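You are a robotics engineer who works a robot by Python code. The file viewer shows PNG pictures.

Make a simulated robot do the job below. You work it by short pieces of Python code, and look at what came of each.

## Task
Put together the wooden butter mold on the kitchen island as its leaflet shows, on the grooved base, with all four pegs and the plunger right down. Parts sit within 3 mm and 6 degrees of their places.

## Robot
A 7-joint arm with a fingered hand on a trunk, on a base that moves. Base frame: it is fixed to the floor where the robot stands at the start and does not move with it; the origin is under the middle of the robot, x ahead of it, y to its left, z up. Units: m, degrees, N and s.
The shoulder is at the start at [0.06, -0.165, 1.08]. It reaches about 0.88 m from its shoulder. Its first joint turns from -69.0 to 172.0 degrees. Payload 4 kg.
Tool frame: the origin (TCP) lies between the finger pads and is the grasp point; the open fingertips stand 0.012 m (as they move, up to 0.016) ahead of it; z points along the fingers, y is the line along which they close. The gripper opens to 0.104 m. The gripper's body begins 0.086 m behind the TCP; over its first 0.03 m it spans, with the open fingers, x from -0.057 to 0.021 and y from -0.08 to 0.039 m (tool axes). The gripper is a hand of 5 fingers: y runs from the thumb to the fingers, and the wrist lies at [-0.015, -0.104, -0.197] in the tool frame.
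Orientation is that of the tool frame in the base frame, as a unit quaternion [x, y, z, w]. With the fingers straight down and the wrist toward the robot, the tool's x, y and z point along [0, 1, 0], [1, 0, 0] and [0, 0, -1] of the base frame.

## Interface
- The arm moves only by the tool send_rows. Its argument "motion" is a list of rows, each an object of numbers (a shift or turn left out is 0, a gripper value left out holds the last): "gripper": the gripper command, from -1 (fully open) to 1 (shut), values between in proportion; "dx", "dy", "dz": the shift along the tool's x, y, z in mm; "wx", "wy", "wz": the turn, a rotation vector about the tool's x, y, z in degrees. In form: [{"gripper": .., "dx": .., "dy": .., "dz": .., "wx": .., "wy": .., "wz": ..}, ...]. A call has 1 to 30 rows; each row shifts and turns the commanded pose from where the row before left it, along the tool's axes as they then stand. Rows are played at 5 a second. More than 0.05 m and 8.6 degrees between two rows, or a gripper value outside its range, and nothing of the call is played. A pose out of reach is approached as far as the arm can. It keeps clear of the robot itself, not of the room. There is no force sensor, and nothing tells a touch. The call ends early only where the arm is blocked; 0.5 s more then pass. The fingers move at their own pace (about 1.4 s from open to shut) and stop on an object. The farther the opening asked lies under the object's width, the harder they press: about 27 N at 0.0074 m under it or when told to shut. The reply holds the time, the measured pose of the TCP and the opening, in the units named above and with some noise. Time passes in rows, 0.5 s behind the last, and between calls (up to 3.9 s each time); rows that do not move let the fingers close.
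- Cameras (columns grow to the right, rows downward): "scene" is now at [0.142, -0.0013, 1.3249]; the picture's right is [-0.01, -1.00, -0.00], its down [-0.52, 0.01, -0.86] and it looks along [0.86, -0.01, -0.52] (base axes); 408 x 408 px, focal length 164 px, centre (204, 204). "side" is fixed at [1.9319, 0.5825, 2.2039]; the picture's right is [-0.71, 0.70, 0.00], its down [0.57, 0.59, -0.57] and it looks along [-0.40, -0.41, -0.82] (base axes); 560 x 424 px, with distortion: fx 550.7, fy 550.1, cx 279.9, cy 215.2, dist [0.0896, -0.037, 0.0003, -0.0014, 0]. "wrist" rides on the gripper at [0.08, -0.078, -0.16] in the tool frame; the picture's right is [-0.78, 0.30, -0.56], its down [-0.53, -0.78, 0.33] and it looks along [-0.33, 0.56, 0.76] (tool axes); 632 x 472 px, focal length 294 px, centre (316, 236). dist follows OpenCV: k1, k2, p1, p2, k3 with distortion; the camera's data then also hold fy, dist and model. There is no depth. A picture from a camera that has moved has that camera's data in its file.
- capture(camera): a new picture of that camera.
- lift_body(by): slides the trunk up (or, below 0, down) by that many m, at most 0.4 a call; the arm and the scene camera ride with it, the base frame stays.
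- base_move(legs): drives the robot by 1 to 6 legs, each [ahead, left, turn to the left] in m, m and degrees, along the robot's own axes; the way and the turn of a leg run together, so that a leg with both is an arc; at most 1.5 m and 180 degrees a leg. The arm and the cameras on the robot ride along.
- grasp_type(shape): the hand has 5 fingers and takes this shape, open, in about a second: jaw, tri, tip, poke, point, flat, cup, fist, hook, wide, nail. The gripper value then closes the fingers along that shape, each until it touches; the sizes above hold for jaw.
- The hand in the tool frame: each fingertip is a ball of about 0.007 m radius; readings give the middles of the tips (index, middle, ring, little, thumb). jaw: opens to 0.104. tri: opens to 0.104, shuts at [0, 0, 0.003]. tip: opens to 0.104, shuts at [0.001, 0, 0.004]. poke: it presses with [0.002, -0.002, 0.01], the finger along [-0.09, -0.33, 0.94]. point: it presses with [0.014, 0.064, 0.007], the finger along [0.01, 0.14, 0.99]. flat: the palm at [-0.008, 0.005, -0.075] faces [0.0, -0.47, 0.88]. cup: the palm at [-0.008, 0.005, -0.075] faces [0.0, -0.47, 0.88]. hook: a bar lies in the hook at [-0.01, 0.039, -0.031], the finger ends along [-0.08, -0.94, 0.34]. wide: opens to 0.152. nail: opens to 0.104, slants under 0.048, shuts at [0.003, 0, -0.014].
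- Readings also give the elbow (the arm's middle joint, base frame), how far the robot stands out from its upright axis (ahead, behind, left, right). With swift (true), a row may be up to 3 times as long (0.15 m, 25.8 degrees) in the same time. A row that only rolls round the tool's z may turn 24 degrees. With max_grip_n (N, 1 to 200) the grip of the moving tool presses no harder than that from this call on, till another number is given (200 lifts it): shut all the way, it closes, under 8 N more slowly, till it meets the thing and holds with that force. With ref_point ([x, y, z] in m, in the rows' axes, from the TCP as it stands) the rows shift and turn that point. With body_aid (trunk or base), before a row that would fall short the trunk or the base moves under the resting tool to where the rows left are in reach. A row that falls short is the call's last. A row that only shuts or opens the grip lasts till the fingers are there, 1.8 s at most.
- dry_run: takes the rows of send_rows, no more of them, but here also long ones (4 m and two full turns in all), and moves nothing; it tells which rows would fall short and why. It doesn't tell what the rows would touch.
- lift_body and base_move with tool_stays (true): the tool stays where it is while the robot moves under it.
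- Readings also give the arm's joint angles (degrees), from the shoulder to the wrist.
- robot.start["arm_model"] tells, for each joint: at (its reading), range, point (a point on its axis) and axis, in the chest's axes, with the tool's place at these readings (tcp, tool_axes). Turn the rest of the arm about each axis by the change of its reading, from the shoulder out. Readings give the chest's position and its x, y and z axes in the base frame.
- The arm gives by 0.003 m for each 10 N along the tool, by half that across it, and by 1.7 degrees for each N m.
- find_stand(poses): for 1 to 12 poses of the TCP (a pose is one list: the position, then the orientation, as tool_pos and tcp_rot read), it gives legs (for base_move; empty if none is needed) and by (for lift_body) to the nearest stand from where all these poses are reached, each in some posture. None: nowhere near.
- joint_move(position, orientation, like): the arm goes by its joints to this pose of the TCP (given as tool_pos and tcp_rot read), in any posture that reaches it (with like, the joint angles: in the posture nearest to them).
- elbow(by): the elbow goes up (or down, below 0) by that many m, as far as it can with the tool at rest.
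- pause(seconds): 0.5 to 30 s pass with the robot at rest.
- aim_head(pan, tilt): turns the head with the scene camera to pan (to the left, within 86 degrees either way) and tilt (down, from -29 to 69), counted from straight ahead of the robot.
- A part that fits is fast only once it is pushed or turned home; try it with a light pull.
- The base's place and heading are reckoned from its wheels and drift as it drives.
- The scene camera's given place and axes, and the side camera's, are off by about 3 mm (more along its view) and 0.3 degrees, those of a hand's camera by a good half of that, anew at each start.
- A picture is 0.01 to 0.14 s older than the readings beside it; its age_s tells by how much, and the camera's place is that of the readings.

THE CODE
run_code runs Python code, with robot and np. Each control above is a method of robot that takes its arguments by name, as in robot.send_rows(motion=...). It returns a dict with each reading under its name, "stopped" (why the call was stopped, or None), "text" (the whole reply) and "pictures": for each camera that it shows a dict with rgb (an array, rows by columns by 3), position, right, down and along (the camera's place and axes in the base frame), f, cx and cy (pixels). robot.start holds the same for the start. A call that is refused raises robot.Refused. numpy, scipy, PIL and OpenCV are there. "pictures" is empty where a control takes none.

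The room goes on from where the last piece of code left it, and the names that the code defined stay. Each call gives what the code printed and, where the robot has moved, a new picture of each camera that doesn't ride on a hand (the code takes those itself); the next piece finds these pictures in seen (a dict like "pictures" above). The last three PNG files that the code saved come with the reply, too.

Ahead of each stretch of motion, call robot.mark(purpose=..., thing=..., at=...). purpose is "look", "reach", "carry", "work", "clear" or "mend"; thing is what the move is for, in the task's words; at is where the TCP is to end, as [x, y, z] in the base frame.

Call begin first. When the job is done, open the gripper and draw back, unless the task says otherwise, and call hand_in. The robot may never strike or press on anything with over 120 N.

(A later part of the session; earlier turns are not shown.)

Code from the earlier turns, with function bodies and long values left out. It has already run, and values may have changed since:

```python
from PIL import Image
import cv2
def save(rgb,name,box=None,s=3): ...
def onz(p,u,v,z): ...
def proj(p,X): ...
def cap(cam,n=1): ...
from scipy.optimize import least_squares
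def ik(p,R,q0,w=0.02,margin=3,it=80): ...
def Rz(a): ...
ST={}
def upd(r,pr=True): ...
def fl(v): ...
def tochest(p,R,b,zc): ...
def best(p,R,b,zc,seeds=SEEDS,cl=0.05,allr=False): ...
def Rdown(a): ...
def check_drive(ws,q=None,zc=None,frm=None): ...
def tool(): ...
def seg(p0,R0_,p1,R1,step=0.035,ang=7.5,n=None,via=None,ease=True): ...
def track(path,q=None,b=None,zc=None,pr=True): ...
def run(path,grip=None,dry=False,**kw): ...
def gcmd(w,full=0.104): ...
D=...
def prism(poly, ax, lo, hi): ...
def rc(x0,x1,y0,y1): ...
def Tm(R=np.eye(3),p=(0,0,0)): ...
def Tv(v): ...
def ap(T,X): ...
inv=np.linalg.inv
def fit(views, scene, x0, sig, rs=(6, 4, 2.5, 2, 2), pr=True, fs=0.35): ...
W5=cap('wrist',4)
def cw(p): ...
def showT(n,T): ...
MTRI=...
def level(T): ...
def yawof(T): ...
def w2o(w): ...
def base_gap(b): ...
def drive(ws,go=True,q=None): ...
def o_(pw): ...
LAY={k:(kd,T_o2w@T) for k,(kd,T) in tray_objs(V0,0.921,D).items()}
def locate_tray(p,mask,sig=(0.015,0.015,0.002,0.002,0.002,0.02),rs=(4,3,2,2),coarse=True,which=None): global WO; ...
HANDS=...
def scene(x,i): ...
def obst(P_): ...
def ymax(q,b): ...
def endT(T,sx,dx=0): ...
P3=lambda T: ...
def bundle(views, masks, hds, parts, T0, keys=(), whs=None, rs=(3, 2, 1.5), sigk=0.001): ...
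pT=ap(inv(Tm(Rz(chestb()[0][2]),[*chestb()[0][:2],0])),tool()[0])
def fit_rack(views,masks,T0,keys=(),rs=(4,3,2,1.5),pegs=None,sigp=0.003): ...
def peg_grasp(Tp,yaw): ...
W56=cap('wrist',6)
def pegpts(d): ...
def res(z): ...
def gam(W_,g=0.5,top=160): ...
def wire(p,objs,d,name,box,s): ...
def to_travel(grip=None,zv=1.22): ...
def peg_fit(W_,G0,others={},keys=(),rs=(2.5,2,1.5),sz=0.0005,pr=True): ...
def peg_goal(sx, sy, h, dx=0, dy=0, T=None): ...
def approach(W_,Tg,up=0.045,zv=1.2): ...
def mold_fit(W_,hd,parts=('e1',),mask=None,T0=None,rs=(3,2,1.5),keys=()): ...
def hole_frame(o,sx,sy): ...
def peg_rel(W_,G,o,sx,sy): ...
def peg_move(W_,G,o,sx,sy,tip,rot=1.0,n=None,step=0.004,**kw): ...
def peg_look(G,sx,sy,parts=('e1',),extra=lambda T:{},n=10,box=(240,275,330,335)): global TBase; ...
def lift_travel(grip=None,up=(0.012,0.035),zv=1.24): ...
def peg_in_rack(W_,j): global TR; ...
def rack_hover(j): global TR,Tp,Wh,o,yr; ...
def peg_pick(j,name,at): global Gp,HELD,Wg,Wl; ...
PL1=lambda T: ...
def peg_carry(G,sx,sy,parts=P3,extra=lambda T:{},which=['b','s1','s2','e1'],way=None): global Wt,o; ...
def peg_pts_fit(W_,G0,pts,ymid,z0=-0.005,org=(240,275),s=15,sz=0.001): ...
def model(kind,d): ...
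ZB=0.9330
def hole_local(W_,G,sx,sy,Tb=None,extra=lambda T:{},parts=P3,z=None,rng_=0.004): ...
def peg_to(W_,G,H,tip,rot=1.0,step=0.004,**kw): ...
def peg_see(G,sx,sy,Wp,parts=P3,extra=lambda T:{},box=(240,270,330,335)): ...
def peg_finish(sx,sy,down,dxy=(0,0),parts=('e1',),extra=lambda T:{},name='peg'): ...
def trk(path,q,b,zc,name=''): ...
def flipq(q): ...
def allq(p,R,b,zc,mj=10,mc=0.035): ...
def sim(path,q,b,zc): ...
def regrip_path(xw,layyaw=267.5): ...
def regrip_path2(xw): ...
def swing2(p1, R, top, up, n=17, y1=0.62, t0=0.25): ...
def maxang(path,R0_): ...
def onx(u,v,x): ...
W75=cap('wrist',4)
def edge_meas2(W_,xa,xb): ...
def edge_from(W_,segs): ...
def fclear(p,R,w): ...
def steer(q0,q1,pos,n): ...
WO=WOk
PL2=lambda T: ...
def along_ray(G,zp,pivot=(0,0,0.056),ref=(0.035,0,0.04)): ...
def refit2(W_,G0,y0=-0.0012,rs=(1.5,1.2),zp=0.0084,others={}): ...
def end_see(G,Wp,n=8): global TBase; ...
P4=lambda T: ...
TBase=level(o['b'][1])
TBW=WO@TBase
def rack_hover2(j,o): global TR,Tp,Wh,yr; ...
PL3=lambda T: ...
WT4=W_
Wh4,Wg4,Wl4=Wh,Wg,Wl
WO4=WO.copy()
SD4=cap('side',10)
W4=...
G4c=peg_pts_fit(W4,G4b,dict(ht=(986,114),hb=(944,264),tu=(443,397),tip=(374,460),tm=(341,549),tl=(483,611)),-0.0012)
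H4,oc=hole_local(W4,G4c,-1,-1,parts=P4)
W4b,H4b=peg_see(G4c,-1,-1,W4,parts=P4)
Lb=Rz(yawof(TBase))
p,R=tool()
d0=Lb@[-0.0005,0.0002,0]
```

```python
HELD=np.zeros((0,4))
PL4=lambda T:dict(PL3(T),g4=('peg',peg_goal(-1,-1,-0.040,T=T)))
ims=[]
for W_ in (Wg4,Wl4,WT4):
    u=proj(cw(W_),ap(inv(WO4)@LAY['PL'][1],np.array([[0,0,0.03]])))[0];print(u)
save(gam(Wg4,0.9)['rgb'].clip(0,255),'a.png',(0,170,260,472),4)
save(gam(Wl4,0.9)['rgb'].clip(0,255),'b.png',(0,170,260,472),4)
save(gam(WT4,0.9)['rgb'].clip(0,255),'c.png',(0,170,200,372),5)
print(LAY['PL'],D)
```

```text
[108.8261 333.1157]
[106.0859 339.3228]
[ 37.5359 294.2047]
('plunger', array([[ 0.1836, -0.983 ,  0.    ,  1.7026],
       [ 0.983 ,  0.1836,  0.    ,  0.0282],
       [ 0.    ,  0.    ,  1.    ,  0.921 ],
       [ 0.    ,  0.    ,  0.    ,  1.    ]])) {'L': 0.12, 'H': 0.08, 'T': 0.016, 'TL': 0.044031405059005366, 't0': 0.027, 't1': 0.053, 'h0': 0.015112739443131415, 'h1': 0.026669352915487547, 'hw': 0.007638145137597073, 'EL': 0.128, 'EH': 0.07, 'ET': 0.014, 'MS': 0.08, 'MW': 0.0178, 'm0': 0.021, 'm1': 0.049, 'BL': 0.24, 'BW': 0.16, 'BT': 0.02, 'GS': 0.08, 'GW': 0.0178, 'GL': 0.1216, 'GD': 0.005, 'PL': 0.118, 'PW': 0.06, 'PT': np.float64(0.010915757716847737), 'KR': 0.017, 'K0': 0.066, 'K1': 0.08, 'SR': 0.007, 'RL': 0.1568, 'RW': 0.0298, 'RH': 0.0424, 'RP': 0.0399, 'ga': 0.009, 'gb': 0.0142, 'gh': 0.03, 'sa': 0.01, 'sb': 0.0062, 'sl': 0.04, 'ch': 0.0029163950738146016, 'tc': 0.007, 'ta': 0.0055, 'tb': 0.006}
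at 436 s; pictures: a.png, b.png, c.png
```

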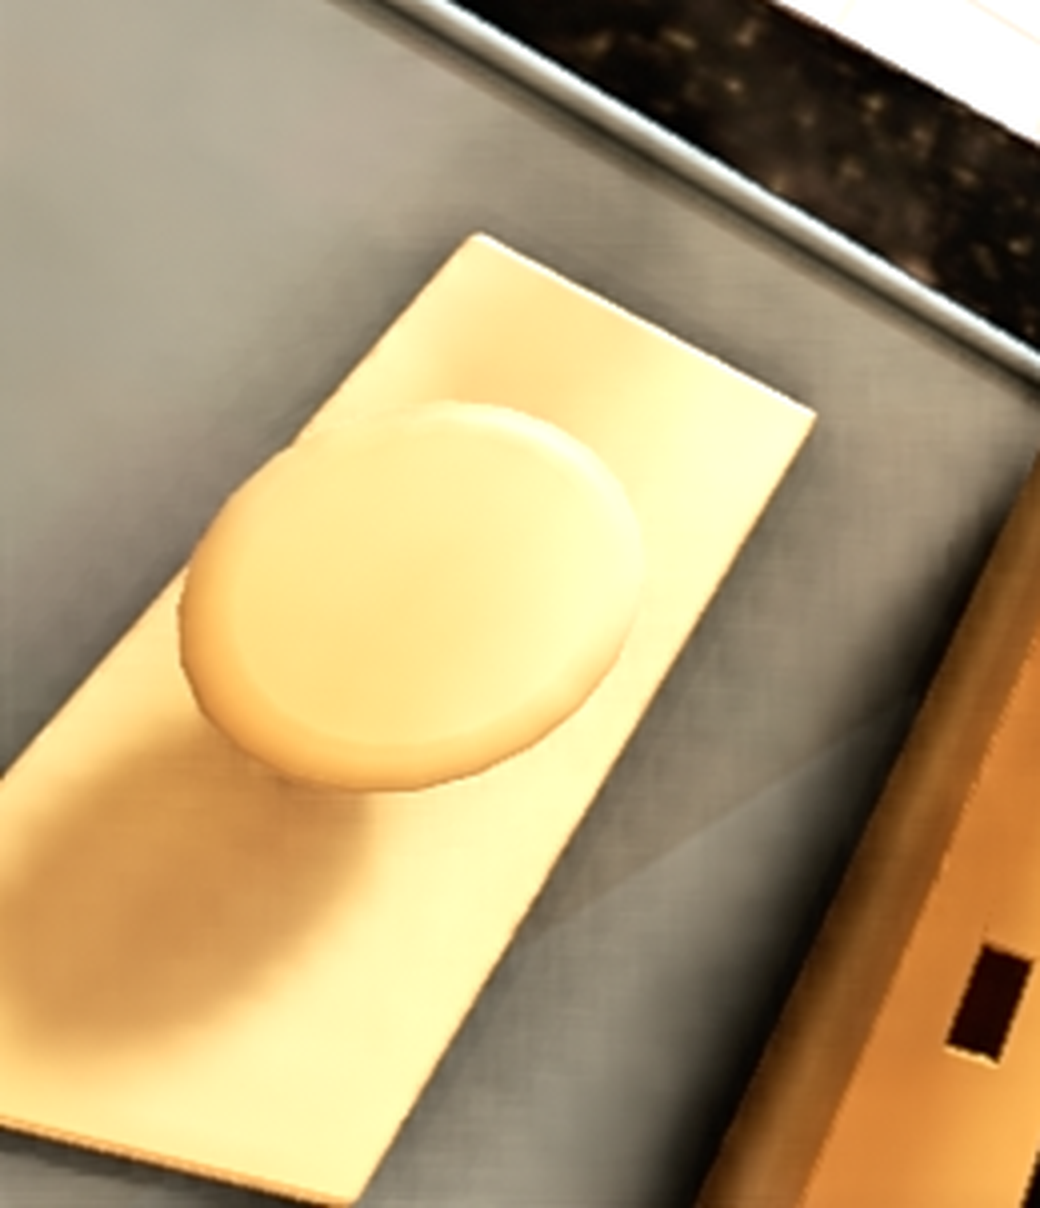

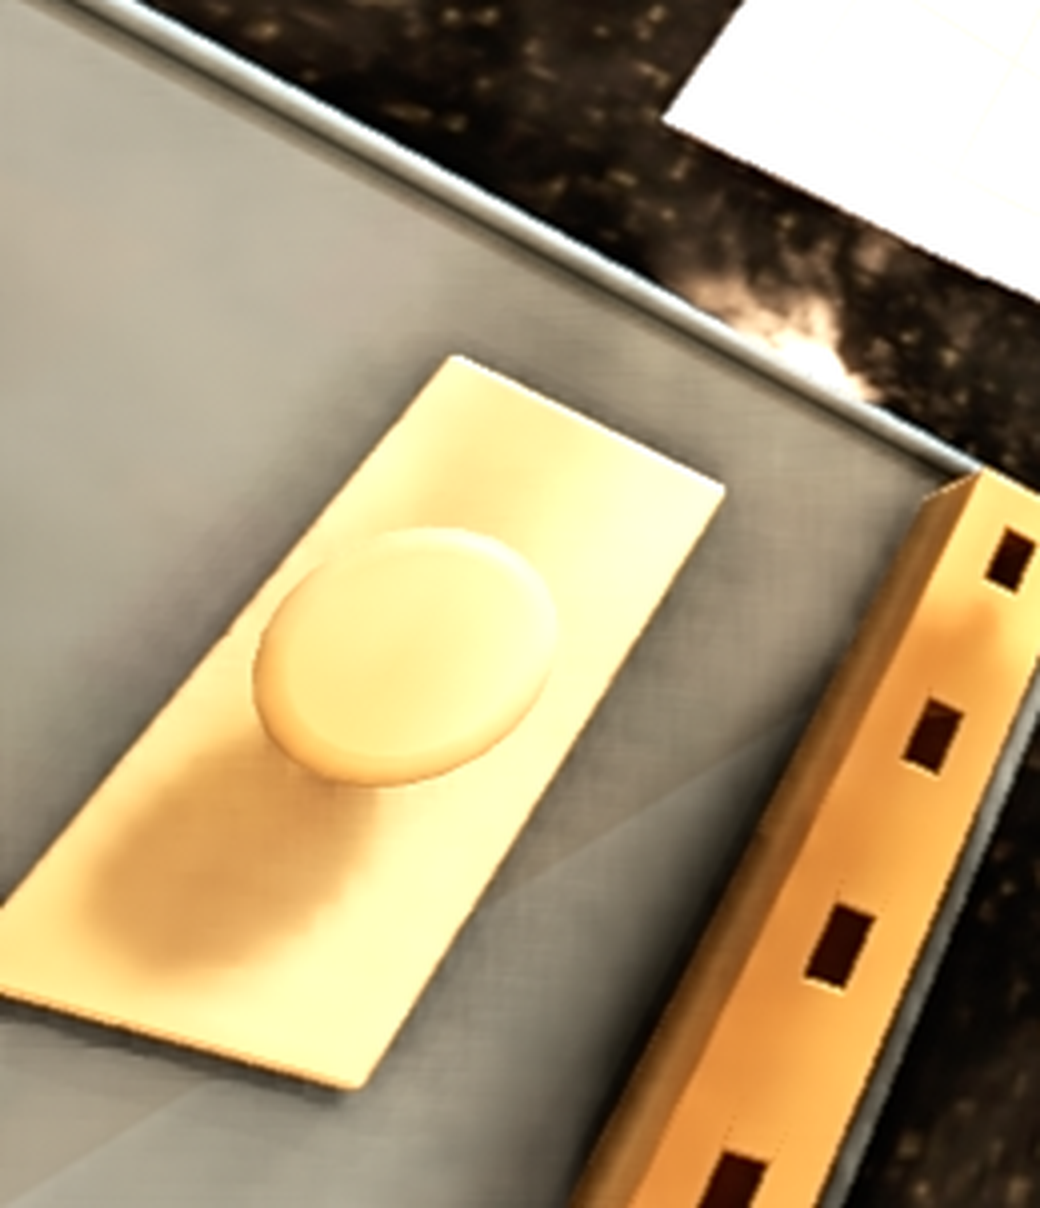

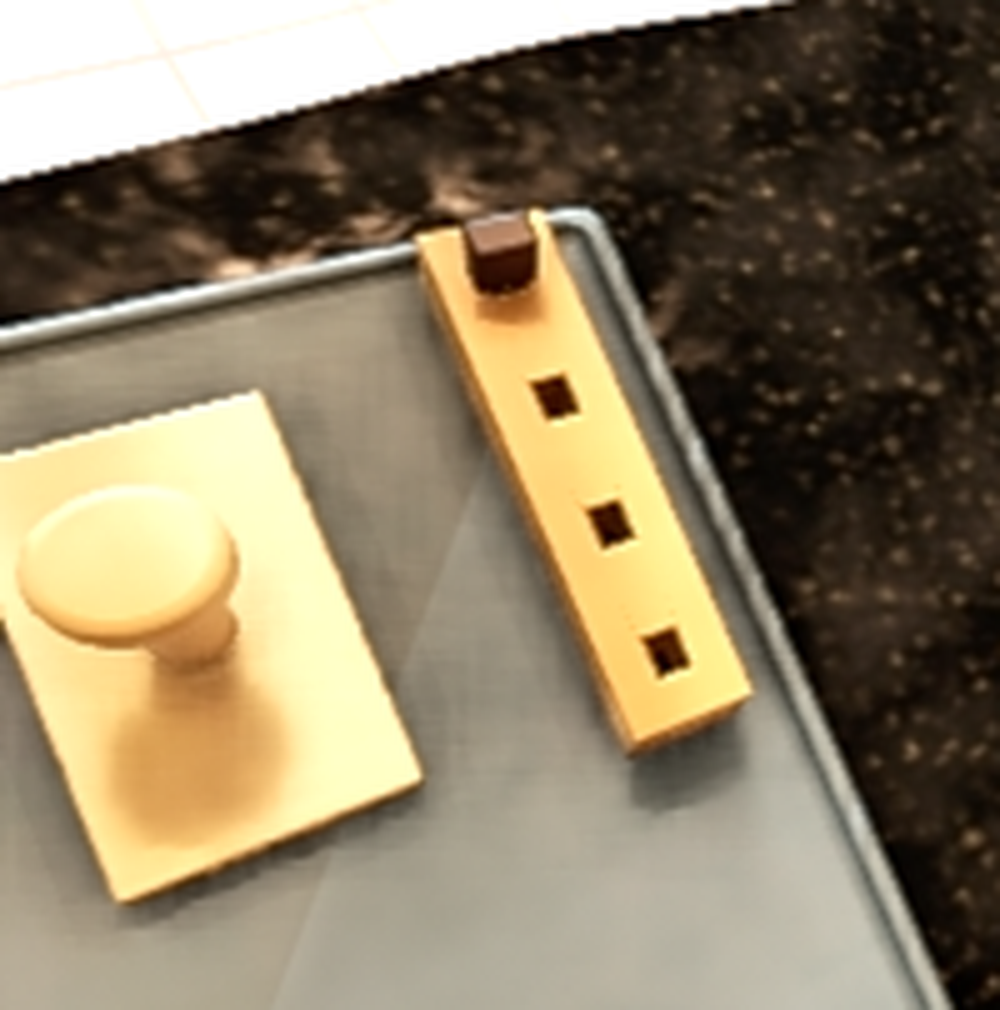

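```python
c=[]
for k,v in list(globals().items()):
    if isinstance(v,dict) and 'rgb' in v and 'along' in v:
        P=np.array([1.71,0.03,0.97]);dv=P-np.array(v['position']);
        try: u=proj(v,P[None])[0]
        except Exception as ex: continue
        h,w=v['rgb'].shape[:2]
        if dv@v['along']>0 and 0<u[0]<w and 0<u[1]<h: c.append((k,round(float(np.degrees(np.arccos(-dv[2]/np.linalg.norm(dv)))),0),round(float(np.linalg.norm(dv)),2),np.round(u),round(v['f']/np.linalg.norm(dv)/1000,2)))
for x in sorted(c,key=lambda x:-x[1]): print(x)
save(SD4['rgb'],'a.png',(160,290,220,360),14)
```

```text
('W10', 88.0, 0.86, array([292., 418.]), np.float64(0.34))
('W11', 88.0, 0.83, array([298., 423.]), np.float64(0.35))
('W31', 88.0, 0.87, array([297., 425.]), np.float64(0.34))
('W80', 88.0, 0.87, array([308., 427.]), np.float64(0.34))
('W12', 85.0, 0.85, array([299., 404.]), np.float64(0.35))
('W12b', 85.0, 0.85, array([299., 404.]), np.float64(0.35))
('W32', 82.0, 0.87, array([312., 383.]), np.float64(0.34))
('W81', 82.0, 0.87, array([322., 388.]), np.float64(0.34))
('W84', 79.0, 1.02, array([446.,  15.]), np.float64(0.29))
('W85', 79.0, 1.01, array([446.,  13.]), np.float64(0.29))
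('W86', 79.0, 1.01, array([448.,  12.]), np.float64(0.29))
('W87', 79.0, 1.0, array([448.,  14.]), np.float64(0.29))
('W88', 79.0, 0.99, array([435.,  14.]), np.float64(0.3))
('W89', 79.0, 0.97, array([420.,  18.]), np.float64(0.3))
('C', 77.0, 1.61, array([198., 150.]), np.float64(0.1))
('W45', 77.0, 0.79, array([426.,  26.]), np.float64(0.37))
('W46', 77.0, 0.79, array([427.,  30.]), np.float64(0.37))
('W47', 77.0, 0.8, array([426.,  30.]), np.float64(0.37))
('Wz', 77.0, 0.8, array([426.,  30.]), np.float64(0.37))
('W48', 77.0, 0.8, array([438.,  17.]), np.float64(0.37))
('W49', 77.0, 0.82, array([439.,  12.]), np.float64(0.36))
('W50', 77.0, 0.83, array([439.,  11.]), np.float64(0.35))
('W51', 77.0, 0.83, array([439.,  11.]), np.float64(0.35))
('W52', 77.0, 0.83, array([449.,   2.]), np.float64(0.35))
('W1', 76.0, 1.39, array([404., 108.]), np.float64(0.21))
('W3', 76.0, 0.99, array([406.,  26.]), np.float64(0.3))
('W4', 76.0, 0.97, array([391.,   5.]), np.float64(0.3))
('W44', 76.0, 0.79, array([421.,  30.]), np.float64(0.37))
('W64', 76.0, 0.84, array([417.,  36.]), np.float64(0.35))
('W65', 76.0, 0.84, array([416.,  38.]), np.float64(0.35))
('W90', 76.0, 0.99, array([426.,  32.]), np.float64(0.3))
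('W3b', 76.0, 0.98, array([408.,  17.]), np.float64(0.3))
('W3c', 76.0, 0.98, array([411.,  15.]), np.float64(0.3))
('W3d', 76.0, 0.98, array([406.,  20.]), np.float64(0.3))
('W4b', 76.0, 0.97, array([389.,   1.]), np.float64(0.3))
('W4d', 76.0, 0.97, array([387.,   2.]), np.float64(0.3))
('W61', 74.0, 0.85, array([413.,  63.]), np.float64(0.35))
('W62', 74.0, 0.85, array([407.,  47.]), np.float64(0.35))
('W63', 74.0, 0.84, array([410.,  45.]), np.float64(0.35))
('W68', 74.0, 0.82, array([376.,  12.]), np.float64(0.36))
('W53', 73.0, 0.84, array([414.,  45.]), np.float64(0.35))
('W66', 73.0, 0.83, array([378.,  28.]), np.float64(0.35))
('W67', 73.0, 0.82, array([374.,  17.]), np.float64(0.36))
('W69', 73.0, 0.83, array([373.,  20.]), np.float64(0.36))
('W2', 72.0, 1.08, array([496., 289.]), np.float64(0.27))
('C1', 69.0, 1.7, array([247., 176.]), np.float64(0.1))
('Wt', 65.0, 1.12, array([403., 129.]), np.float64(0.26))
('W83', 65.0, 1.14, array([361.,  73.]), np.float64(0.26))
('W72', 64.0, 0.26, array([505., 388.]), np.float64(1.15))
('W73', 64.0, 0.26, array([506., 390.]), np.float64(1.15))
('C2', 63.0, 1.35, array([337., 215.]), np.float64(0.12))
('W60', 62.0, 1.03, array([388., 132.]), np.float64(0.29))
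('W42', 61.0, 0.98, array([343.,  91.]), np.float64(0.3))
('W43', 61.0, 0.98, array([343.,  91.]), np.float64(0.3))
('W74', 58.0, 0.27, array([464., 386.]), np.float64(1.09))
('W71', 57.0, 0.27, array([456., 391.]), np.float64(1.09))
('W75', 56.0, 0.41, array([363., 166.]), np.float64(0.71))
('C3', 51.0, 0.95, array([265., 236.]), np.float64(0.17))
('pic', 51.0, 0.95, array([265., 236.]), np.float64(0.17))
('C5', 46.0, 0.98, array([255., 250.]), np.float64(0.17))
('W5', 45.0, 0.25, array([58., 48.]), np.float64(1.18))
('W7', 45.0, 0.24, array([64., 53.]), np.float64(1.2))
('W56', 37.0, 0.22, array([266., 204.]), np.float64(1.33))
('W57', 37.0, 0.22, array([268., 203.]), np.float64(1.32))
('W55', 32.0, 0.25, array([250., 223.]), np.float64(1.16))
('W58', 28.0, 0.28, array([234., 234.]), np.float64(1.04))
('S', 26.0, 1.37, array([184., 323.]), np.float64(0.4))
('S0', 26.0, 1.37, array([184., 323.]), np.float64(0.4))
('S3', 26.0, 1.37, array([184., 323.]), np.float64(0.4))
('p_', 26.0, 1.37, array([184., 323.]), np.float64(0.4))
('Sd', 26.0, 1.37, array([184., 323.]), np.float64(0.4))
('S2', 26.0, 1.37, array([184., 321.]), np.float64(0.4))
('SD4', 26.0, 1.37, array([184., 323.]), np.float64(0.4))
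('W70', 23.0, 0.53, array([180., 231.]), np.float64(0.56))
('W54', 14.0, 0.49, array([ 68., 277.]), np.float64(0.59))
('W59', 14.0, 0.5, array([ 70., 276.]), np.float64(0.59))
('W_', 13.0, 0.49, array([ 48., 297.]), np.float64(0.59))
('WT4', 13.0, 0.49, array([ 48., 297.]), np.float64(0.59))
('Wh', 1.0, 0.21, array([100., 370.]), np.float64(1.4))
('Wg', 1.0, 0.18, array([109., 363.]), np.float64(1.64))
('Wl', 1.0, 0.25, array([106., 361.]), np.float64(1.17))
('Wh4', 1.0, 0.21, array([100., 370.]), np.float64(1.4))
('Wg4', 1.0, 0.18, array([109., 363.]), np.float64(1.64))
('Wl4', 1.0, 0.25, array([106., 361.]), np.float64(1.17))
at 436 s; pictures: a.png
```

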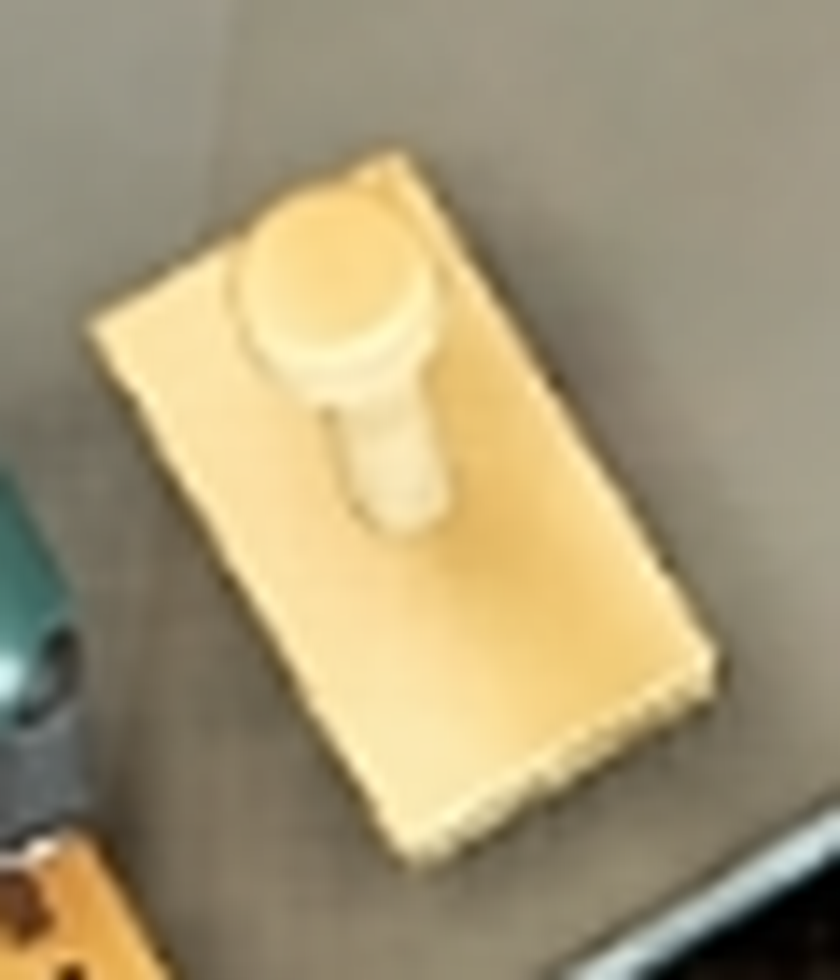

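```python
save(W5['rgb'].clip(0,255),'a.png',(0,0,180,150),6)
save(W56['rgb'].clip(0,255),'b.png',(170,110,370,300),6)
save(W75['rgb'].clip(0,255),'c.png',(300,110,420,220),9)
```

```text
at 436 s; pictures: a.png, b.png, c.png
```

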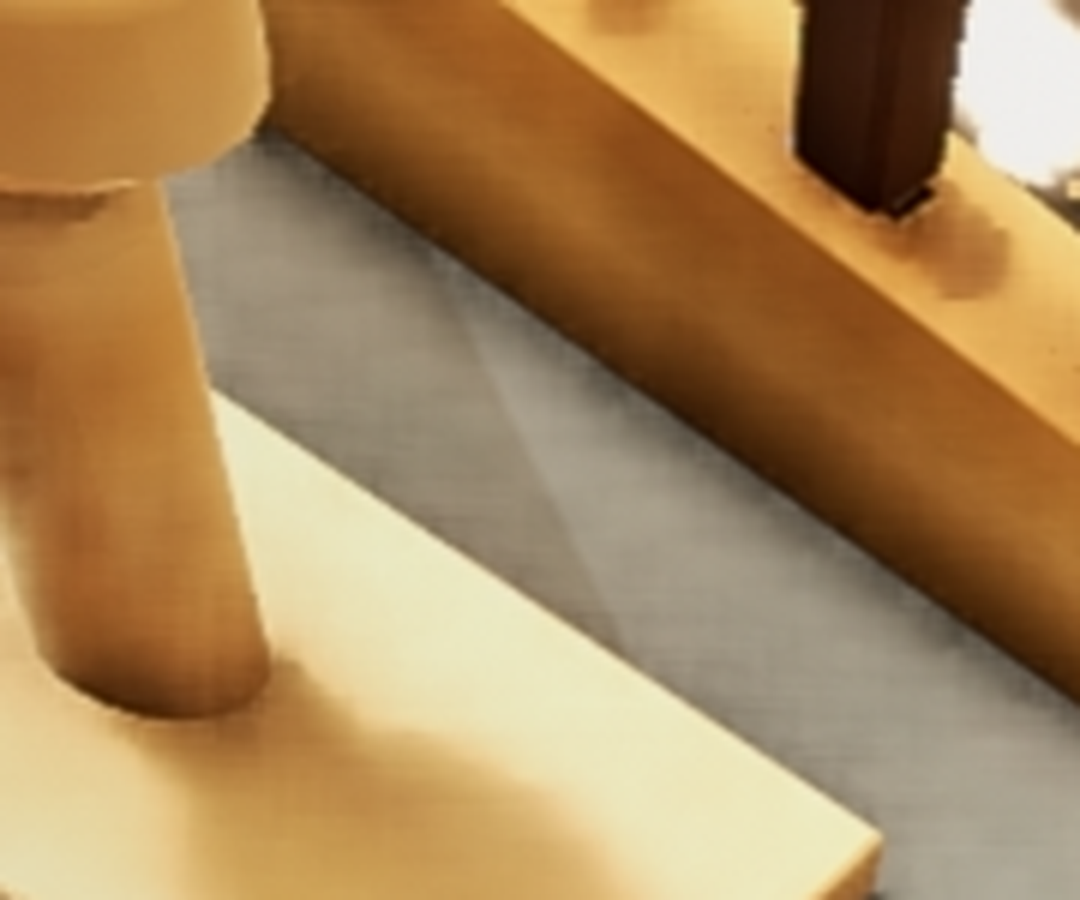

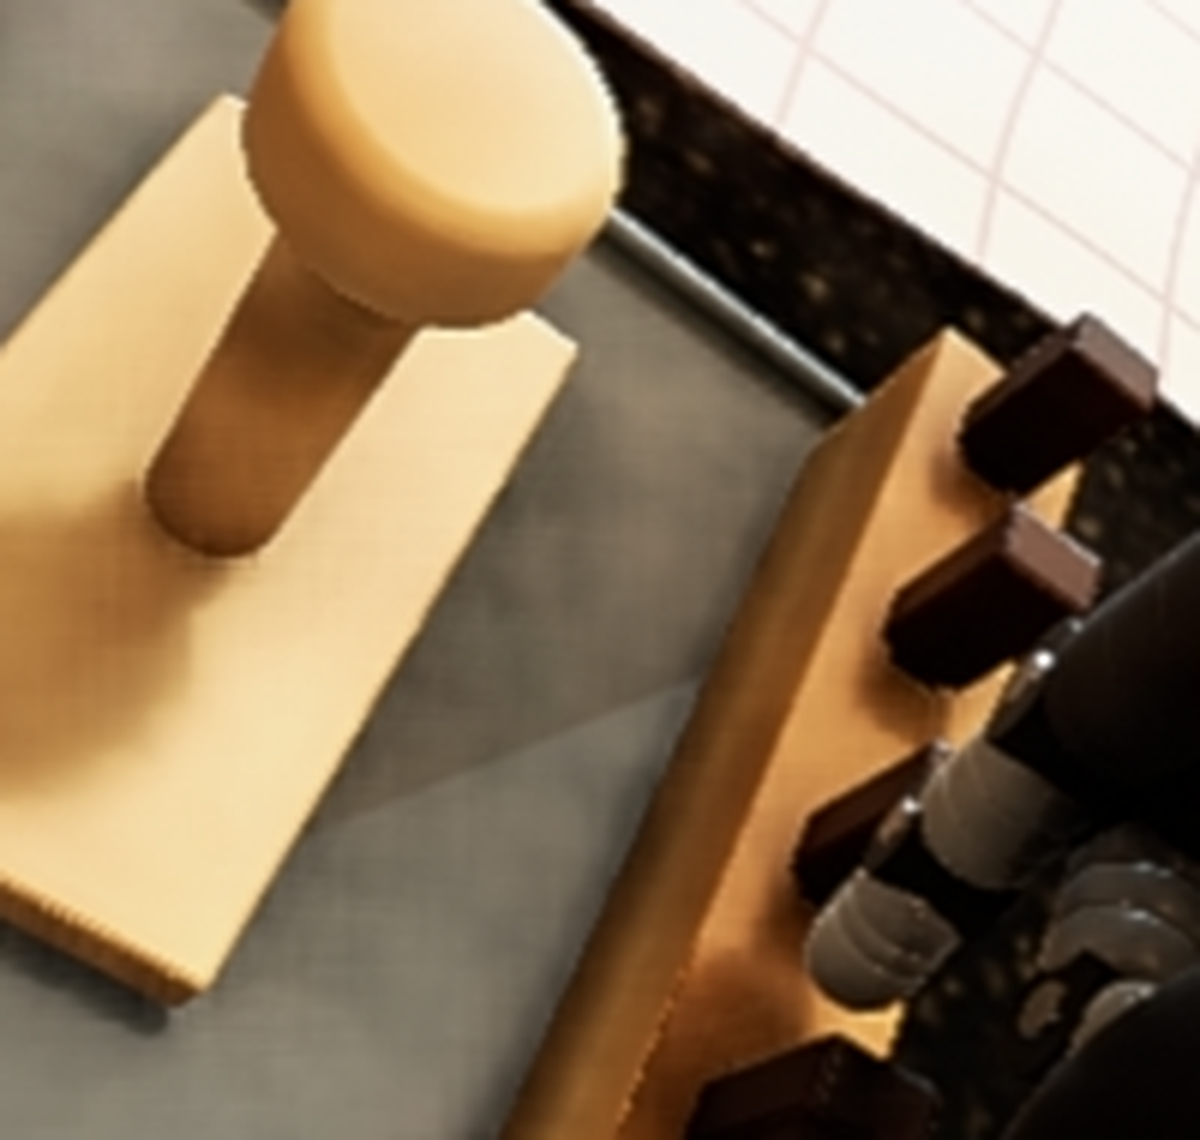

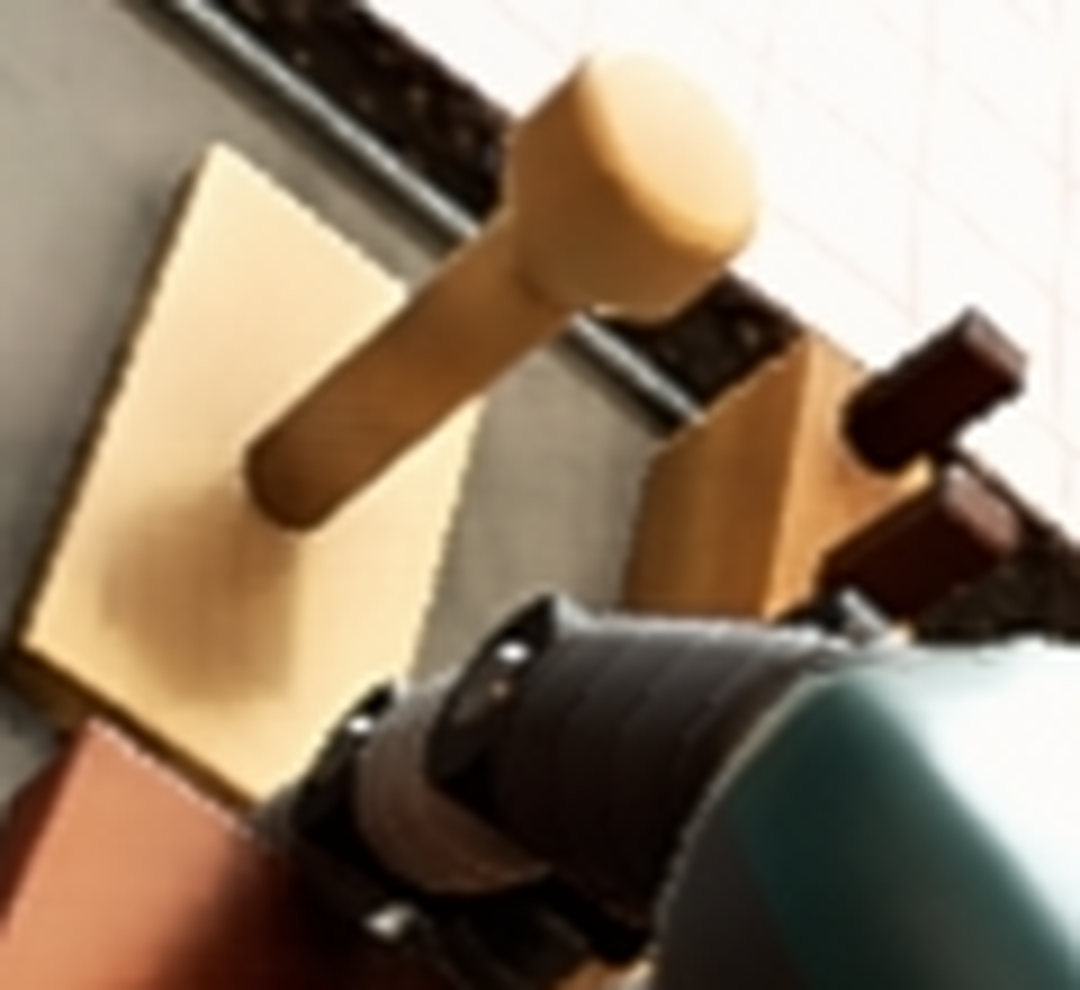

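```python
def rayd(p,uv):
    uv=np.atleast_2d(uv);d=((uv[:,0]-p['cx'])/p['f'])[:,None]*p['right']+((uv[:,1]-p['cy'])/p['f'])[:,None]*p['down']+p['along'];return d/np.linalg.norm(d,axis=1)[:,None]
th=np.radians(np.arange(0,360,0.5));CIR=np.c_[np.cos(th),np.sin(th),0*th]
def rcd(p,uv,T,r,z):
    X=ap(T,CIR*r+[0,0,z])-p['position'];return np.array([np.linalg.norm(np.cross(X,d),axis=1).min() for d in rayd(p,uv)])
def rad_at(p,uv,T,z):
    Ti=inv(T);c=ap(Ti,p['position']);d=rayd(p,uv)@Ti[:3,:3].T;X=c+d*((z-c[2])/d[:,2])[:,None];return np.linalg.norm(X[:,:2],axis=1)
OB=[(W56,(170,110),6,dict(c={(1,1):(225,95),(1,-1):(577,347),(-1,-1):(203,990)},kb=[(244,140),(262,205),(300,262),(350,298),(410,322),(470,327),(520,312)],kt=[(622,150),(600,72),(556,10),(620,190)],sf=[(146,490),(165,530),(220,555),(255,548)])),
(W75,(300,110),9,dict(c={(1,1):(215,143),(-1,1):(22,645)},kb=[(505,170),(513,220),(540,272),(590,305),(640,317)],kt=[(610,52),(680,75),(735,130),(758,195),(750,235)],sf=[(245,470),(260,510),(300,530)])),
(Wl4,(0,170),4,dict(c={(1,1):(455,353),(1,-1):(727,488),(-1,-1):(360,1086)},kb=[],kt=[(253,685),(290,760),(385,787),(500,742),(557,630),(530,555),(440,526),(310,572)],sf=[])),
(Wg4,(0,170),4,dict(c={(1,1):(477,231),(1,-1):(818,412),(-1,-1):(354,1200)},kb=[],kt=[(179,620),(240,745),(390,792),(560,725),(646,570),(590,445),(455,401),(250,478)],sf=[])),
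(WT4,(0,170),5,dict(c={(1,-1):(260,390),(-1,-1):(424,778),(-1,1):(120,902)},kb=[(130,649),(215,617)],kt=[(18,570),(140,484),(60,510),(215,510)],sf=[(200,673),(237,630)]))]
def pres(x,pr=False):
    PLn,PWd,KR,K0,K1,SR=x[:6];out=[];rr=0.003
    for i,(W_,org,s,ob) in enumerate(OB):
        p=cw(W_);y=x[6+4*i:10+4*i];T=Tm(Rz(y[2]),[y[0],y[1],0.932+y[3]]);U=lambda a:np.array(a,float).reshape(-1,2)/s+org
        r=[(proj(p,ap(T,np.array([[k[0]*PLn/2,k[1]*PWd/2,0] for k in ob['c']])))-U(list(ob['c'].values()))).ravel()/0.4,[y[3]/0.001]]
        if ob['kb']: r.append((rad_at(p,U(ob['kb']),T,K0)-KR)/0.0004)
        r.append((rcd(p,U(ob['kt']),T,KR-rr,K1-rr)-rr)/0.0003)
        if ob['sf']: r.append((rad_at(p,U(ob['sf']),T,0)-SR)/0.0005)
        if pr: print(np.round(y,4),[np.round(a,1) for a in r])
        out+=r
    return np.concatenate(out)
x0=[0.118,0.06,0.017,0.08,0.1,0.009]
for W_,org,s,ob in OB:
    p=cw(W_);k,u=list(ob['c'].items())[0];X=onz(p,np.array(u)/s+org,0.932);c=np.ravel(X)[:3]-Rz(79)@[k[0]*0.059,k[1]*0.03,0];x0+=[c[0],c[1],79,0]
# start from outside the torus
best=None
for K1 in (0.085,0.095,0.105):
    x1=np.array(x0);x1[4]=K1;x1[3]=K1-0.02;x1[2]=0.014
    r=least_squares(pres,x1,x_scale=[0.001]*6+[0.001,0.001,1,0.001]*len(OB),loss='soft_l1')
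    print(K1,round(r.cost,1),np.round(r.x[:6]*1000,2))
    if best is None or r.cost<best.cost: best=r
_=pres(best.x,True)
```

```text
Traceback (most recent call last):
  File "code207", line 26, in <module>
    p=cw(W_);k,u=list(ob['c'].items())[0];X=onz(p,np.array(u)/s+org,0.932);c=np.ravel(X)[:3]-Rz(79)@[k[0]*0.059,k[1]*0.03,0];x0+=[c[0],c[1],79,0]
                                            ~~~^^^^^^^^^^^^^^^^^^^^^^^^^^^
TypeError: onz() missing 1 required positional argument: 'z'
at 436 s; pictures: none, as the robot has not moved
```

```python
x0=[0.118,0.06,0.017,0.08,0.1,0.009]
for W_,org,s,ob in OB:
    p=cw(W_);k,u=list(ob['c'].items())[0];X=onz(p,*(np.array(u)/s+org),0.932);c=np.ravel(X)[:3]-Rz(79)@[k[0]*0.059,k[1]*0.03,0];x0+=[c[0],c[1],79,0]
best=None
for K1 in (0.085,0.095,0.105):
    x1=np.array(x0);x1[4]=K1;x1[3]=K1-0.02;x1[2]=0.014
    r=least_squares(pres,x1,x_scale=[0.001]*6+[0.001,0.001,1,0.001]*len(OB),loss='soft_l1')
    print(K1,round(r.cost,1),np.round(r.x[:6]*1000,2))
    if best is None or r.cost<best.cost: best=r
_=pres(best.x,True)
```

```text
0.085 35.0 [117.34  61.31  16.9   72.02  88.08   8.3 ]
0.095 114.1 [117.46  61.32  22.41  78.25  91.62   8.47]
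0.105 64.8 [117.25  61.02  16.21  70.85  95.11   8.25]
[ 1.6705  0.0408 79.8001  0.0011] [array([-0.2, -2. ,  0.6,  0.5,  0.1, -0.4]), array([1.1]), array([-1.1, -0.7,  0.6,  0.1, -0.4, -0.7, -0.6]), array([-0.4, -0.1,  1. ,  0.7]), array([0.7, 0.6, 0.2, 0.1])]
[ 1.6836  0.0466 79.2875 -0.0015] [array([ 0. ,  0.1,  2.1, -0.8]), array([-1.5]), array([-1.6,  1.9,  5.2, -0.5, -2.8]), array([-2.3, -1.2,  1.3,  0.9, -1.3]), array([-1.9, -1. , -1.2])]
[ 1.7019  0.0443 78.5557  0.0001] [array([-0.1,  0.3, -0.5,  0.1,  0. ,  1.2]), array([0.1]), array([ 0.3,  1.1,  0.9,  0.2, -1. ,  1.6, -0.4, -0.2])]
[ 1.702   0.0458 78.6518  0.0001] [array([-0.4,  0.5, -1.3,  0.6, -0. ,  1.7]), array([0.1]), array([ 1.1,  0.9,  1.5,  0.3, -0.3, -0.5, -1.1,  0.2])]
[ 1.703   0.0462 78.6865  0.0001] [array([-0.2,  1.5, -0.3,  0.4,  0.3,  0.3]), array([0.1]), array([-0.1, -0. ]), array([ 0.3,  0.5, -0.9, -0.6]), array([5.5, 0. ])]
at 436 s; pictures: none, as the robot has not moved
```

```python
print(np.round(HANDS,3))
q0=np.array([17.3,138.7,-56.6,103.6,-77.1,80.3,-48.7]);zc=1.408;b0=[0,0,177.]
for z in (1.292,1.33,1.36):
  for out in (0.0,0.04,0.08,0.12):
    for yaw in (25.6,45,65):
        pp=ap(Tm(Rz(177),[0,0,0]),pT+[0,-out,0]);pp[2]=z
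        q,e=ik(*tochest(pp,Rdown(yaw),b0,zc),q0,margin=6);print(z,out,yaw,round(e,4),np.round(q))
```

```text
[[ 0.08  -0.078 -0.16   0.028]
 [ 0.045 -0.08  -0.17   0.015]
 [-0.015 -0.02  -0.09   0.04 ]
 [-0.015 -0.05  -0.125  0.042]
 [-0.015 -0.075 -0.16   0.045]
 [-0.012  0.04  -0.05   0.03 ]
 [ 0.     0.05   0.     0.012]
 [ 0.    -0.05   0.     0.012]]
1.292 0.0 25.6 0.0 [ 17. 138. -57. 103. -77.  81. -49.]
1.292 0.0 45 0.0 [ 24. 141. -60. 110. -87.  73. -61.]
1.292 0.0 65 0.0 [ 40. 141. -65. 116. -99.  71. -76.]
1.292 0.04 25.6 0.0 [ 16. 134. -57.  94. -77.  81. -55.]
1.292 0.04 45 0.0 [ 23. 138. -61. 102. -86.  71. -66.]
1.292 0.04 65 0.0 [ 30. 141. -66. 107. -93.  61. -81.]
1.292 0.08 25.6 0.0 [ 14. 130. -57.  84. -78.  81. -60.]
1.292 0.08 45 0.0 [ 22. 134. -61.  93. -86.  71. -72.]
1.292 0.08 65 0.0 [ 29. 137. -66.  98. -92.  60. -86.]
1.292 0.12 25.6 0.0 [ 12. 125. -55.  73. -78.  82. -67.]
1.292 0.12 45 0.0001 [ 21. 129. -61.  82. -85.  71. -78.]
1.292 0.12 65 0.0 [ 29. 132. -66.  89. -90.  59. -93.]
1.33 0.0 25.6 0.0 [ 18. 141. -54. 101. -75.  85. -53.]
1.33 0.0 45 0.0 [ 31. 141. -56. 108. -87.  82. -65.]
1.33 0.0 65 0.0 [ 46. 141. -60. 113. -98.  79. -82.]
1.33 0.04 25.6 0.0001 [ 16. 137. -55.  92. -75.  84. -58.]
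1.33 0.04 45 0.0 [ 23. 140. -58. 100. -83.  75. -71.]
1.33 0.04 65 0.0 [ 37. 141. -61. 105. -93.  70. -86.]
1.33 0.08 25.6 0.0 [ 14. 133. -55.  82. -76.  84. -64.]
1.33 0.08 45 0.0 [ 22. 136. -59.  91. -83.  74. -76.]
1.33 0.08 65 0.0001 [ 30. 139. -63.  96. -89.  64. -91.]
1.33 0.12 25.6 0.0 [ 12. 128. -53.  71. -77.  85. -70.]
1.33 0.12 45 0.0 [ 21. 131. -58.  80. -83.  74. -82.]
1.33 0.12 65 0.0 [ 29. 134. -63.  87. -88.  63. -97.]
1.36 0.0 25.6 0.0 [ 22. 141. -51.  99. -76.  91. -55.]
1.36 0.0 45 0.0001 [ 35. 140. -52. 106. -88.  89. -68.]
1.36 0.0 65 0.0 [ 48. 141. -55. 111. -97.  85. -86.]
1.36 0.04 25.6 0.0 [ 16. 139. -53.  90. -74.  87. -62.]
1.36 0.04 45 0.0 [ 27. 141. -55.  98. -84.  81. -74.]
1.36 0.04 65 0.0 [ 40. 141. -58. 103. -93.  76. -90.]
1.36 0.08 25.6 0.0 [ 14. 135. -53.  80. -75.  87. -67.]
1.36 0.08 45 0.0 [ 22. 138. -56.  88. -82.  77. -79.]
1.36 0.08 65 0.0001 [ 31. 140. -60.  94. -87.  67. -95.]
1.36 0.12 25.6 0.0 [ 11. 129. -51.  69. -76.  87. -73.]
1.36 0.12 45 0.0 [ 20. 133. -56.  78. -82.  77. -85.]
1.36 0.12 65 0.0 [  29.  136.  -60.   84.  -86.   66. -100.]
at 436 s; pictures: none, as the robot has not moved
```

```python
HELD_PL=np.array([[sx*0.028,y,0.087,0.008] for sx in(1,-1) for y in(-0.056,-0.02,0.02,0.056)])
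pT2=pT+[0,-0.02,0];ZT2=1.34
def tpose(bb,pt=pT,z=1.292):
    ps=ap(Tm(Rz(bb[2]),[bb[0],bb[1],0]),pt);ps[2]=z;return ps,Rdown(bb[2]-151.4)
TPo=inv(WO)@LAY['PL'][1];yp=yawof(TPo);zc=1.408;IGN={'plunger'}
for x in (1.82,1.86,1.90):
    bb=list(w2o((x,-0.765,178)));ps,Rs=tpose(bb);pg=TPo[:3,3]+[0,0,0.093];pm=pg+[0,0,0.04];HELD=np.zeros((0,4))
    print('stand',x,'gap',round(base_gap(bb),3));q=track(seg(ps,Rs,pm,Rdown(yp),step=0.04,via=[pm[0],pm[1],1.18])+seg(pm,Rdown(yp),pg,Rdown(yp),step=0.02),q=q0,b=bb,zc=zc)[-1]
    HELD=HELD_PL;p2,R2=tpose(bb,pT2,ZT2);qq=track(seg(pm,Rdown(yp),p2,R2,step=0.04,via=[pm[0],pm[1],1.26]),q=q,b=bb,zc=zc)[-1]
for x in (0.94,0.97,1.0,1.03):
    bb=list(w2o((x,-0.728,177)));ps,Rs=tpose(bb,pT2,ZT2);Tb=inv(WO)@TBW;pg=np.array([*Tb[:2,3],ZB+0.093]);pm=pg+[0,0,0.12];Rb=Rdown(yawof(Tb))
    print('stand',x);track(seg(ps,Rs,pm,Rb,step=0.04,via=[pm[0],pm[1],1.28])+seg(pm,Rb,pg+[0,0,0.05],Rb,step=0.02),q=qq,b=bb,zc=zc);track([(pg,Rb)],q=qq,b=bb,zc=zc)
check_drive([w2o(w) for w in [(1.68,-1.08,177.5),(1.11,-1.06,177),(0.98,-0.728,177)]],q=qq,frm=list(w2o((1.86,-0.765,178))))
HELD=np.zeros((0,4));IGN=set()
```

```text
stand 1.82 gap 0.049
track n 14 err 0.0001 clear 0.063 ('rack', 21) at 13 jm 11 qend [  19.  102.  -87.   71. -110.   25.  -75.]
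track n 11 err 0.0001 clear 0.034 ('rack', 31) at 0 jm 7 qend [ 17. 140. -54.  96. -74.  84. -57.]
stand 1.86 gap 0.047
track n 14 err 0.0001 clear 0.063 ('rack', 21) at 13 jm 11 qend [  14.   99.  -76.   69. -109.   30.  -78.]
track n 11 err 0.0001 clear 0.034 ('rack', 31) at 0 jm 7 qend [ 17. 140. -54.  96. -74.  85. -57.]
stand 1.9 gap 0.045
track n 14 err 0.0001 clear 0.063 ('rack', 21) at 13 jm 12 qend [   8.   96.  -63.   66. -109.   36.  -81.]
track n 11 err 0.0 clear 0.034 ('rack', 31) at 0 jm 7 qend [ 17. 140. -54.  96. -74.  85. -57.]
stand 0.94
track n 14 err 0.0001 clear 0.061 ('counter', 28) at 13 jm 8 qend [ 23. 110. -88.  74. -77.  64. -45.]
track n 1 err 0.0 clear 0.011 ('counter', 31) at 0 jm 44 qend [ 20. 103. -89.  69. -76.  60. -44.]
stand 0.97
track n 13 err 0.0001 clear 0.061 ('counter', 28) at 12 jm 8 qend [ 18. 108. -80.  73. -78.  67. -43.]
track n 1 err 0.0 clear 0.011 ('counter', 31) at 0 jm 46 qend [ 16. 101. -82.  68. -77.  64. -42.]
stand 1.0
track n 13 err 0.0001 clear 0.061 ('counter', 24) at 12 jm 8 qend [ 13. 106. -72.  71. -78.  70. -42.]
track n 1 err 0.0 clear 0.011 ('counter', 31) at 0 jm 47 qend [ 13.  99. -73.  67. -80.  68. -41.]
stand 1.03
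track n 12 err 0.0001 clear 0.061 ('counter', 27) at 11 jm 9 qend [  8. 104. -63.  69. -79.  74. -41.]
track n 1 err 0.0 clear 0.011 ('counter', 31) at 0 jm 43 qend [  9.  97. -64.  64. -83.  72. -40.]
leg [ 0.167  0.322 -0.5  ] min clear 0.116 ('up', 24) at 16 base gap 0.047 ymin -1.059
leg [ 0.57   0.007 -0.5  ] min clear 0.062 ('arch', 27) at 11 base gap 0.372 ymin -1.059
leg [ 0.147 -0.325  0.   ] min clear 0.061 ('leaf', 31) at 11 base gap 0.049 ymin -1.03
at 436 s; pictures: none, as the robot has not moved
```

```python
robot.mark(purpose='reach',thing='plunger',at=fl(o_([1.703,0.028,1.014])))
to_travel(gcmd(0.06),zv=1.24)
r=drive([(1.08,-1.06,177),(1.68,-1.08,177.5),(1.88,-0.765,178)]);print(r['stopped'])
if not r['stopped']:
    upd(robot.grasp_type(shape='tri'));print(ST['fingertips'])
    WP0=cap('wrist',8);o=locate_tray(cw(WP0),MTRI,which=['PL','RK'],sig=(0.015,0.015,0.0003,0.001,0.001,0.02))
    wire(cw(WP0),o,D,'a.png',(0,150,420,440),3)
```

```text
track n 8 err 0.0 clear 0.116 ('leaf', 19) at 0 jm 8 qend [ 16. 139. -57. 103. -75.  79. -50.]
t 438.1 stop None pos [0.806, -0.0644, 1.2917] rot [0.54, 0.842, 0.003, -0.003] w 0.0627 q [18.4, 138.4, -56.8, 103.7, -77.6, 81.0, -48.6] base [0.9097, -0.7064, 175.9] chest [0.9052, -0.6997, 1.4079]
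  err mm [ 0.6 -1.9 -0.3] deg [ 0.47  0.1  -0.05] elbow [0.9358, -0.3044, 1.6408]
leg [-0.168  0.32   0.057] min clear 0.097 ('leaf', 23) at 7 base gap 0.055 ymin -1.03
leg [-0.6   -0.009  0.5  ] min clear 0.091 ('arch', 16) at 15 base gap 0.372 ymin -1.059
leg [-0.187 -0.323  0.5  ] min clear 0.155 ('arch', 16) at 1 base gap 0.046 ymin -1.059
t 447.1 stop None pos [1.7509, -0.1137, 1.2906] rot [0.535, 0.845, 0.001, -0.004] w 0.0627 q [18.5, 138.4, -56.8, 103.7, -77.4, 81.0, -48.6] base [1.8557, -0.7547, 176.5] chest [1.8574, -0.7477, 1.4063]
None
t 448.0 stop None pos [1.7508, -0.1134, 1.2906] rot [0.535, 0.845, 0.001, -0.004] w 0.0991 q [18.5, 138.4, -56.8, 103.7, -77.4, 81.0, -48.6] base [1.8558, -0.7546, 176.5] chest [1.8575, -0.7475, 1.4063]
[[0.0085, 0.0568, 0.0025], [-0.0092, 0.0524, 0.0056], [-0.0247, -0.0072, -0.0549], [-0.0366, -0.0092, -0.0621], [-0.0007, -0.0587, 0.0018]]
fit [((0, 'PL'), 95, 0.26), ((0, 'RK'), 109, 0.1)]
  drift [ 1.4  2.7 10.2] [ 0.01 -0.01  0.08]
  robot in world [ 1.88  -0.769] 177.5
at 448 s; pictures: scene, side, a.png
```

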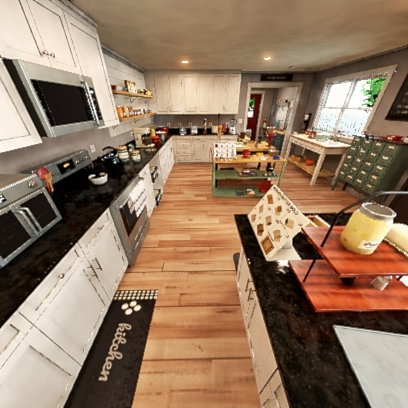

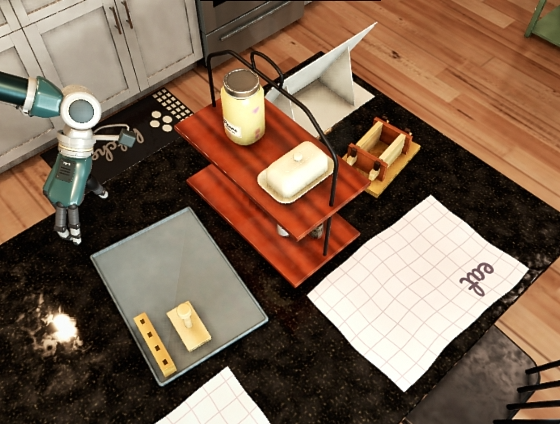

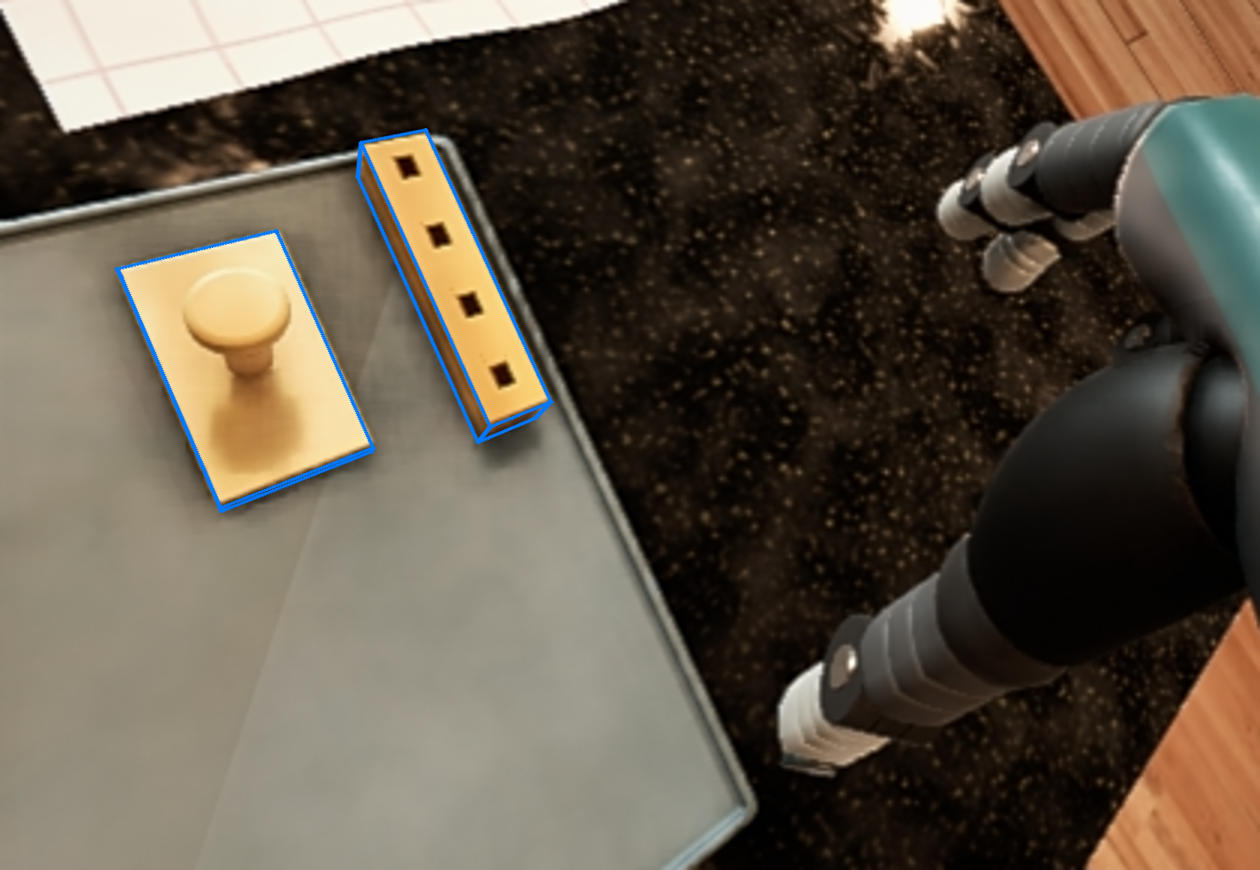

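```python
_model3=model
D.update(PL=0.1173,PW=0.0613,PT=0.011,K0=0.083,K1=0.099,KR=0.017,SR=0.0083)
def cylb(r,z0,z1,n=5): return [([-r*np.cos(a),-r*np.sin(a),z0],[r*np.cos(a),r*np.sin(a),z1]) for a in np.radians((np.arange(n)+0.5)*90/n)]
def model(kind,d):
    if kind not in('plg','plate'): return _model3(kind,d)
    a=d['PL']/2;b=d['PW']/2;E=prism(rc(-a,a,-b,b),2,0,d['PT'])
    if kind=='plg':
        n=16;r=d['KR']/np.cos(np.pi/n)*0.998;an=np.arange(n+1)*2*np.pi/n
        E+=[([r*np.cos(an[i]),r*np.sin(an[i]),d['K0']],[r*np.cos(an[i+1]),r*np.sin(an[i+1]),d['K0']]) for i in range(n)]
    B=[([-a,-b,0],[a,b,d['PT']])]+cylb(d['SR']+0.0008,d['PT'],d['K0'],3)+cylb(d['KR'],d['K0'],d['K1']-0.001,6)
    return np.array(E,float),np.array(B,float)
def wire_pl(p,T,name,box,s,others={}):
    im=wire(p,dict(others,o=('plg',T)),D,None,box,s)
    for r,z in((D['KR']-0.003,D['K1']),(D['KR'],D['K1']-0.003),(D['SR'],D['PT'])):
        for u in (proj(p,ap(T,CIR[::12]*r+[0,0,z]))-box[:2])*s-0.5: cv2.circle(im,(int(u[0]*16),int(u[1]*16)),20,(0,200,0),-1,cv2.LINE_AA,4)
    Image.fromarray(im).save(name)
def plate_on(W_,T0,mask,z=0.921,kind='plate',rs=(4,3,2,1.5)):
    T0=level(T0);T0[2,3]=z;p=cw(W_)
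    x=fit([p],lambda x,i:(p,{'o':(kind,T0@Tv([x[0],x[1],0,0,0,x[2]]))},D,['o'],mask),np.zeros(3),[0.004,0.004,0.03],rs=rs);return T0@Tv([x[0],x[1],0,0,0,x[2]])
T0=o['PL'][1].copy();cp=cw(WP0)['position'];T0[:3,3]=cp+(T0[:3,3]-cp)*(0.921-cp[2])/(T0[2,3]-cp[2])
TP=plate_on(WP0,T0,MTRI);showT('plunger',TP);yp=yawof(TP)
wire_pl(cw(WP0),TP,'a.png',(20,210,150,335),8)
ph=TP[:3,3]+[0,0,0.128];p,R=tool();path=seg(p,R,ph,Rdown(yp),step=0.04,via=[ph[0],ph[1]-0.005,1.18]);IGN={'plunger'};qs=track(path)
```

```text
fit [((0, 'o'), 92, 0.21)]
plunger p [1692.3   55.8  921. ] axes x [0.197 0.98  0.   ] y [-0.98   0.197  0.   ] z [0. 0. 1.]
track n 10 err 0.0 clear 0.079 ('rack', 23) at 9 jm 12 qend [  12.  102.  -69.   69. -105.   35.  -85.]
at 448 s; pictures: a.png
```

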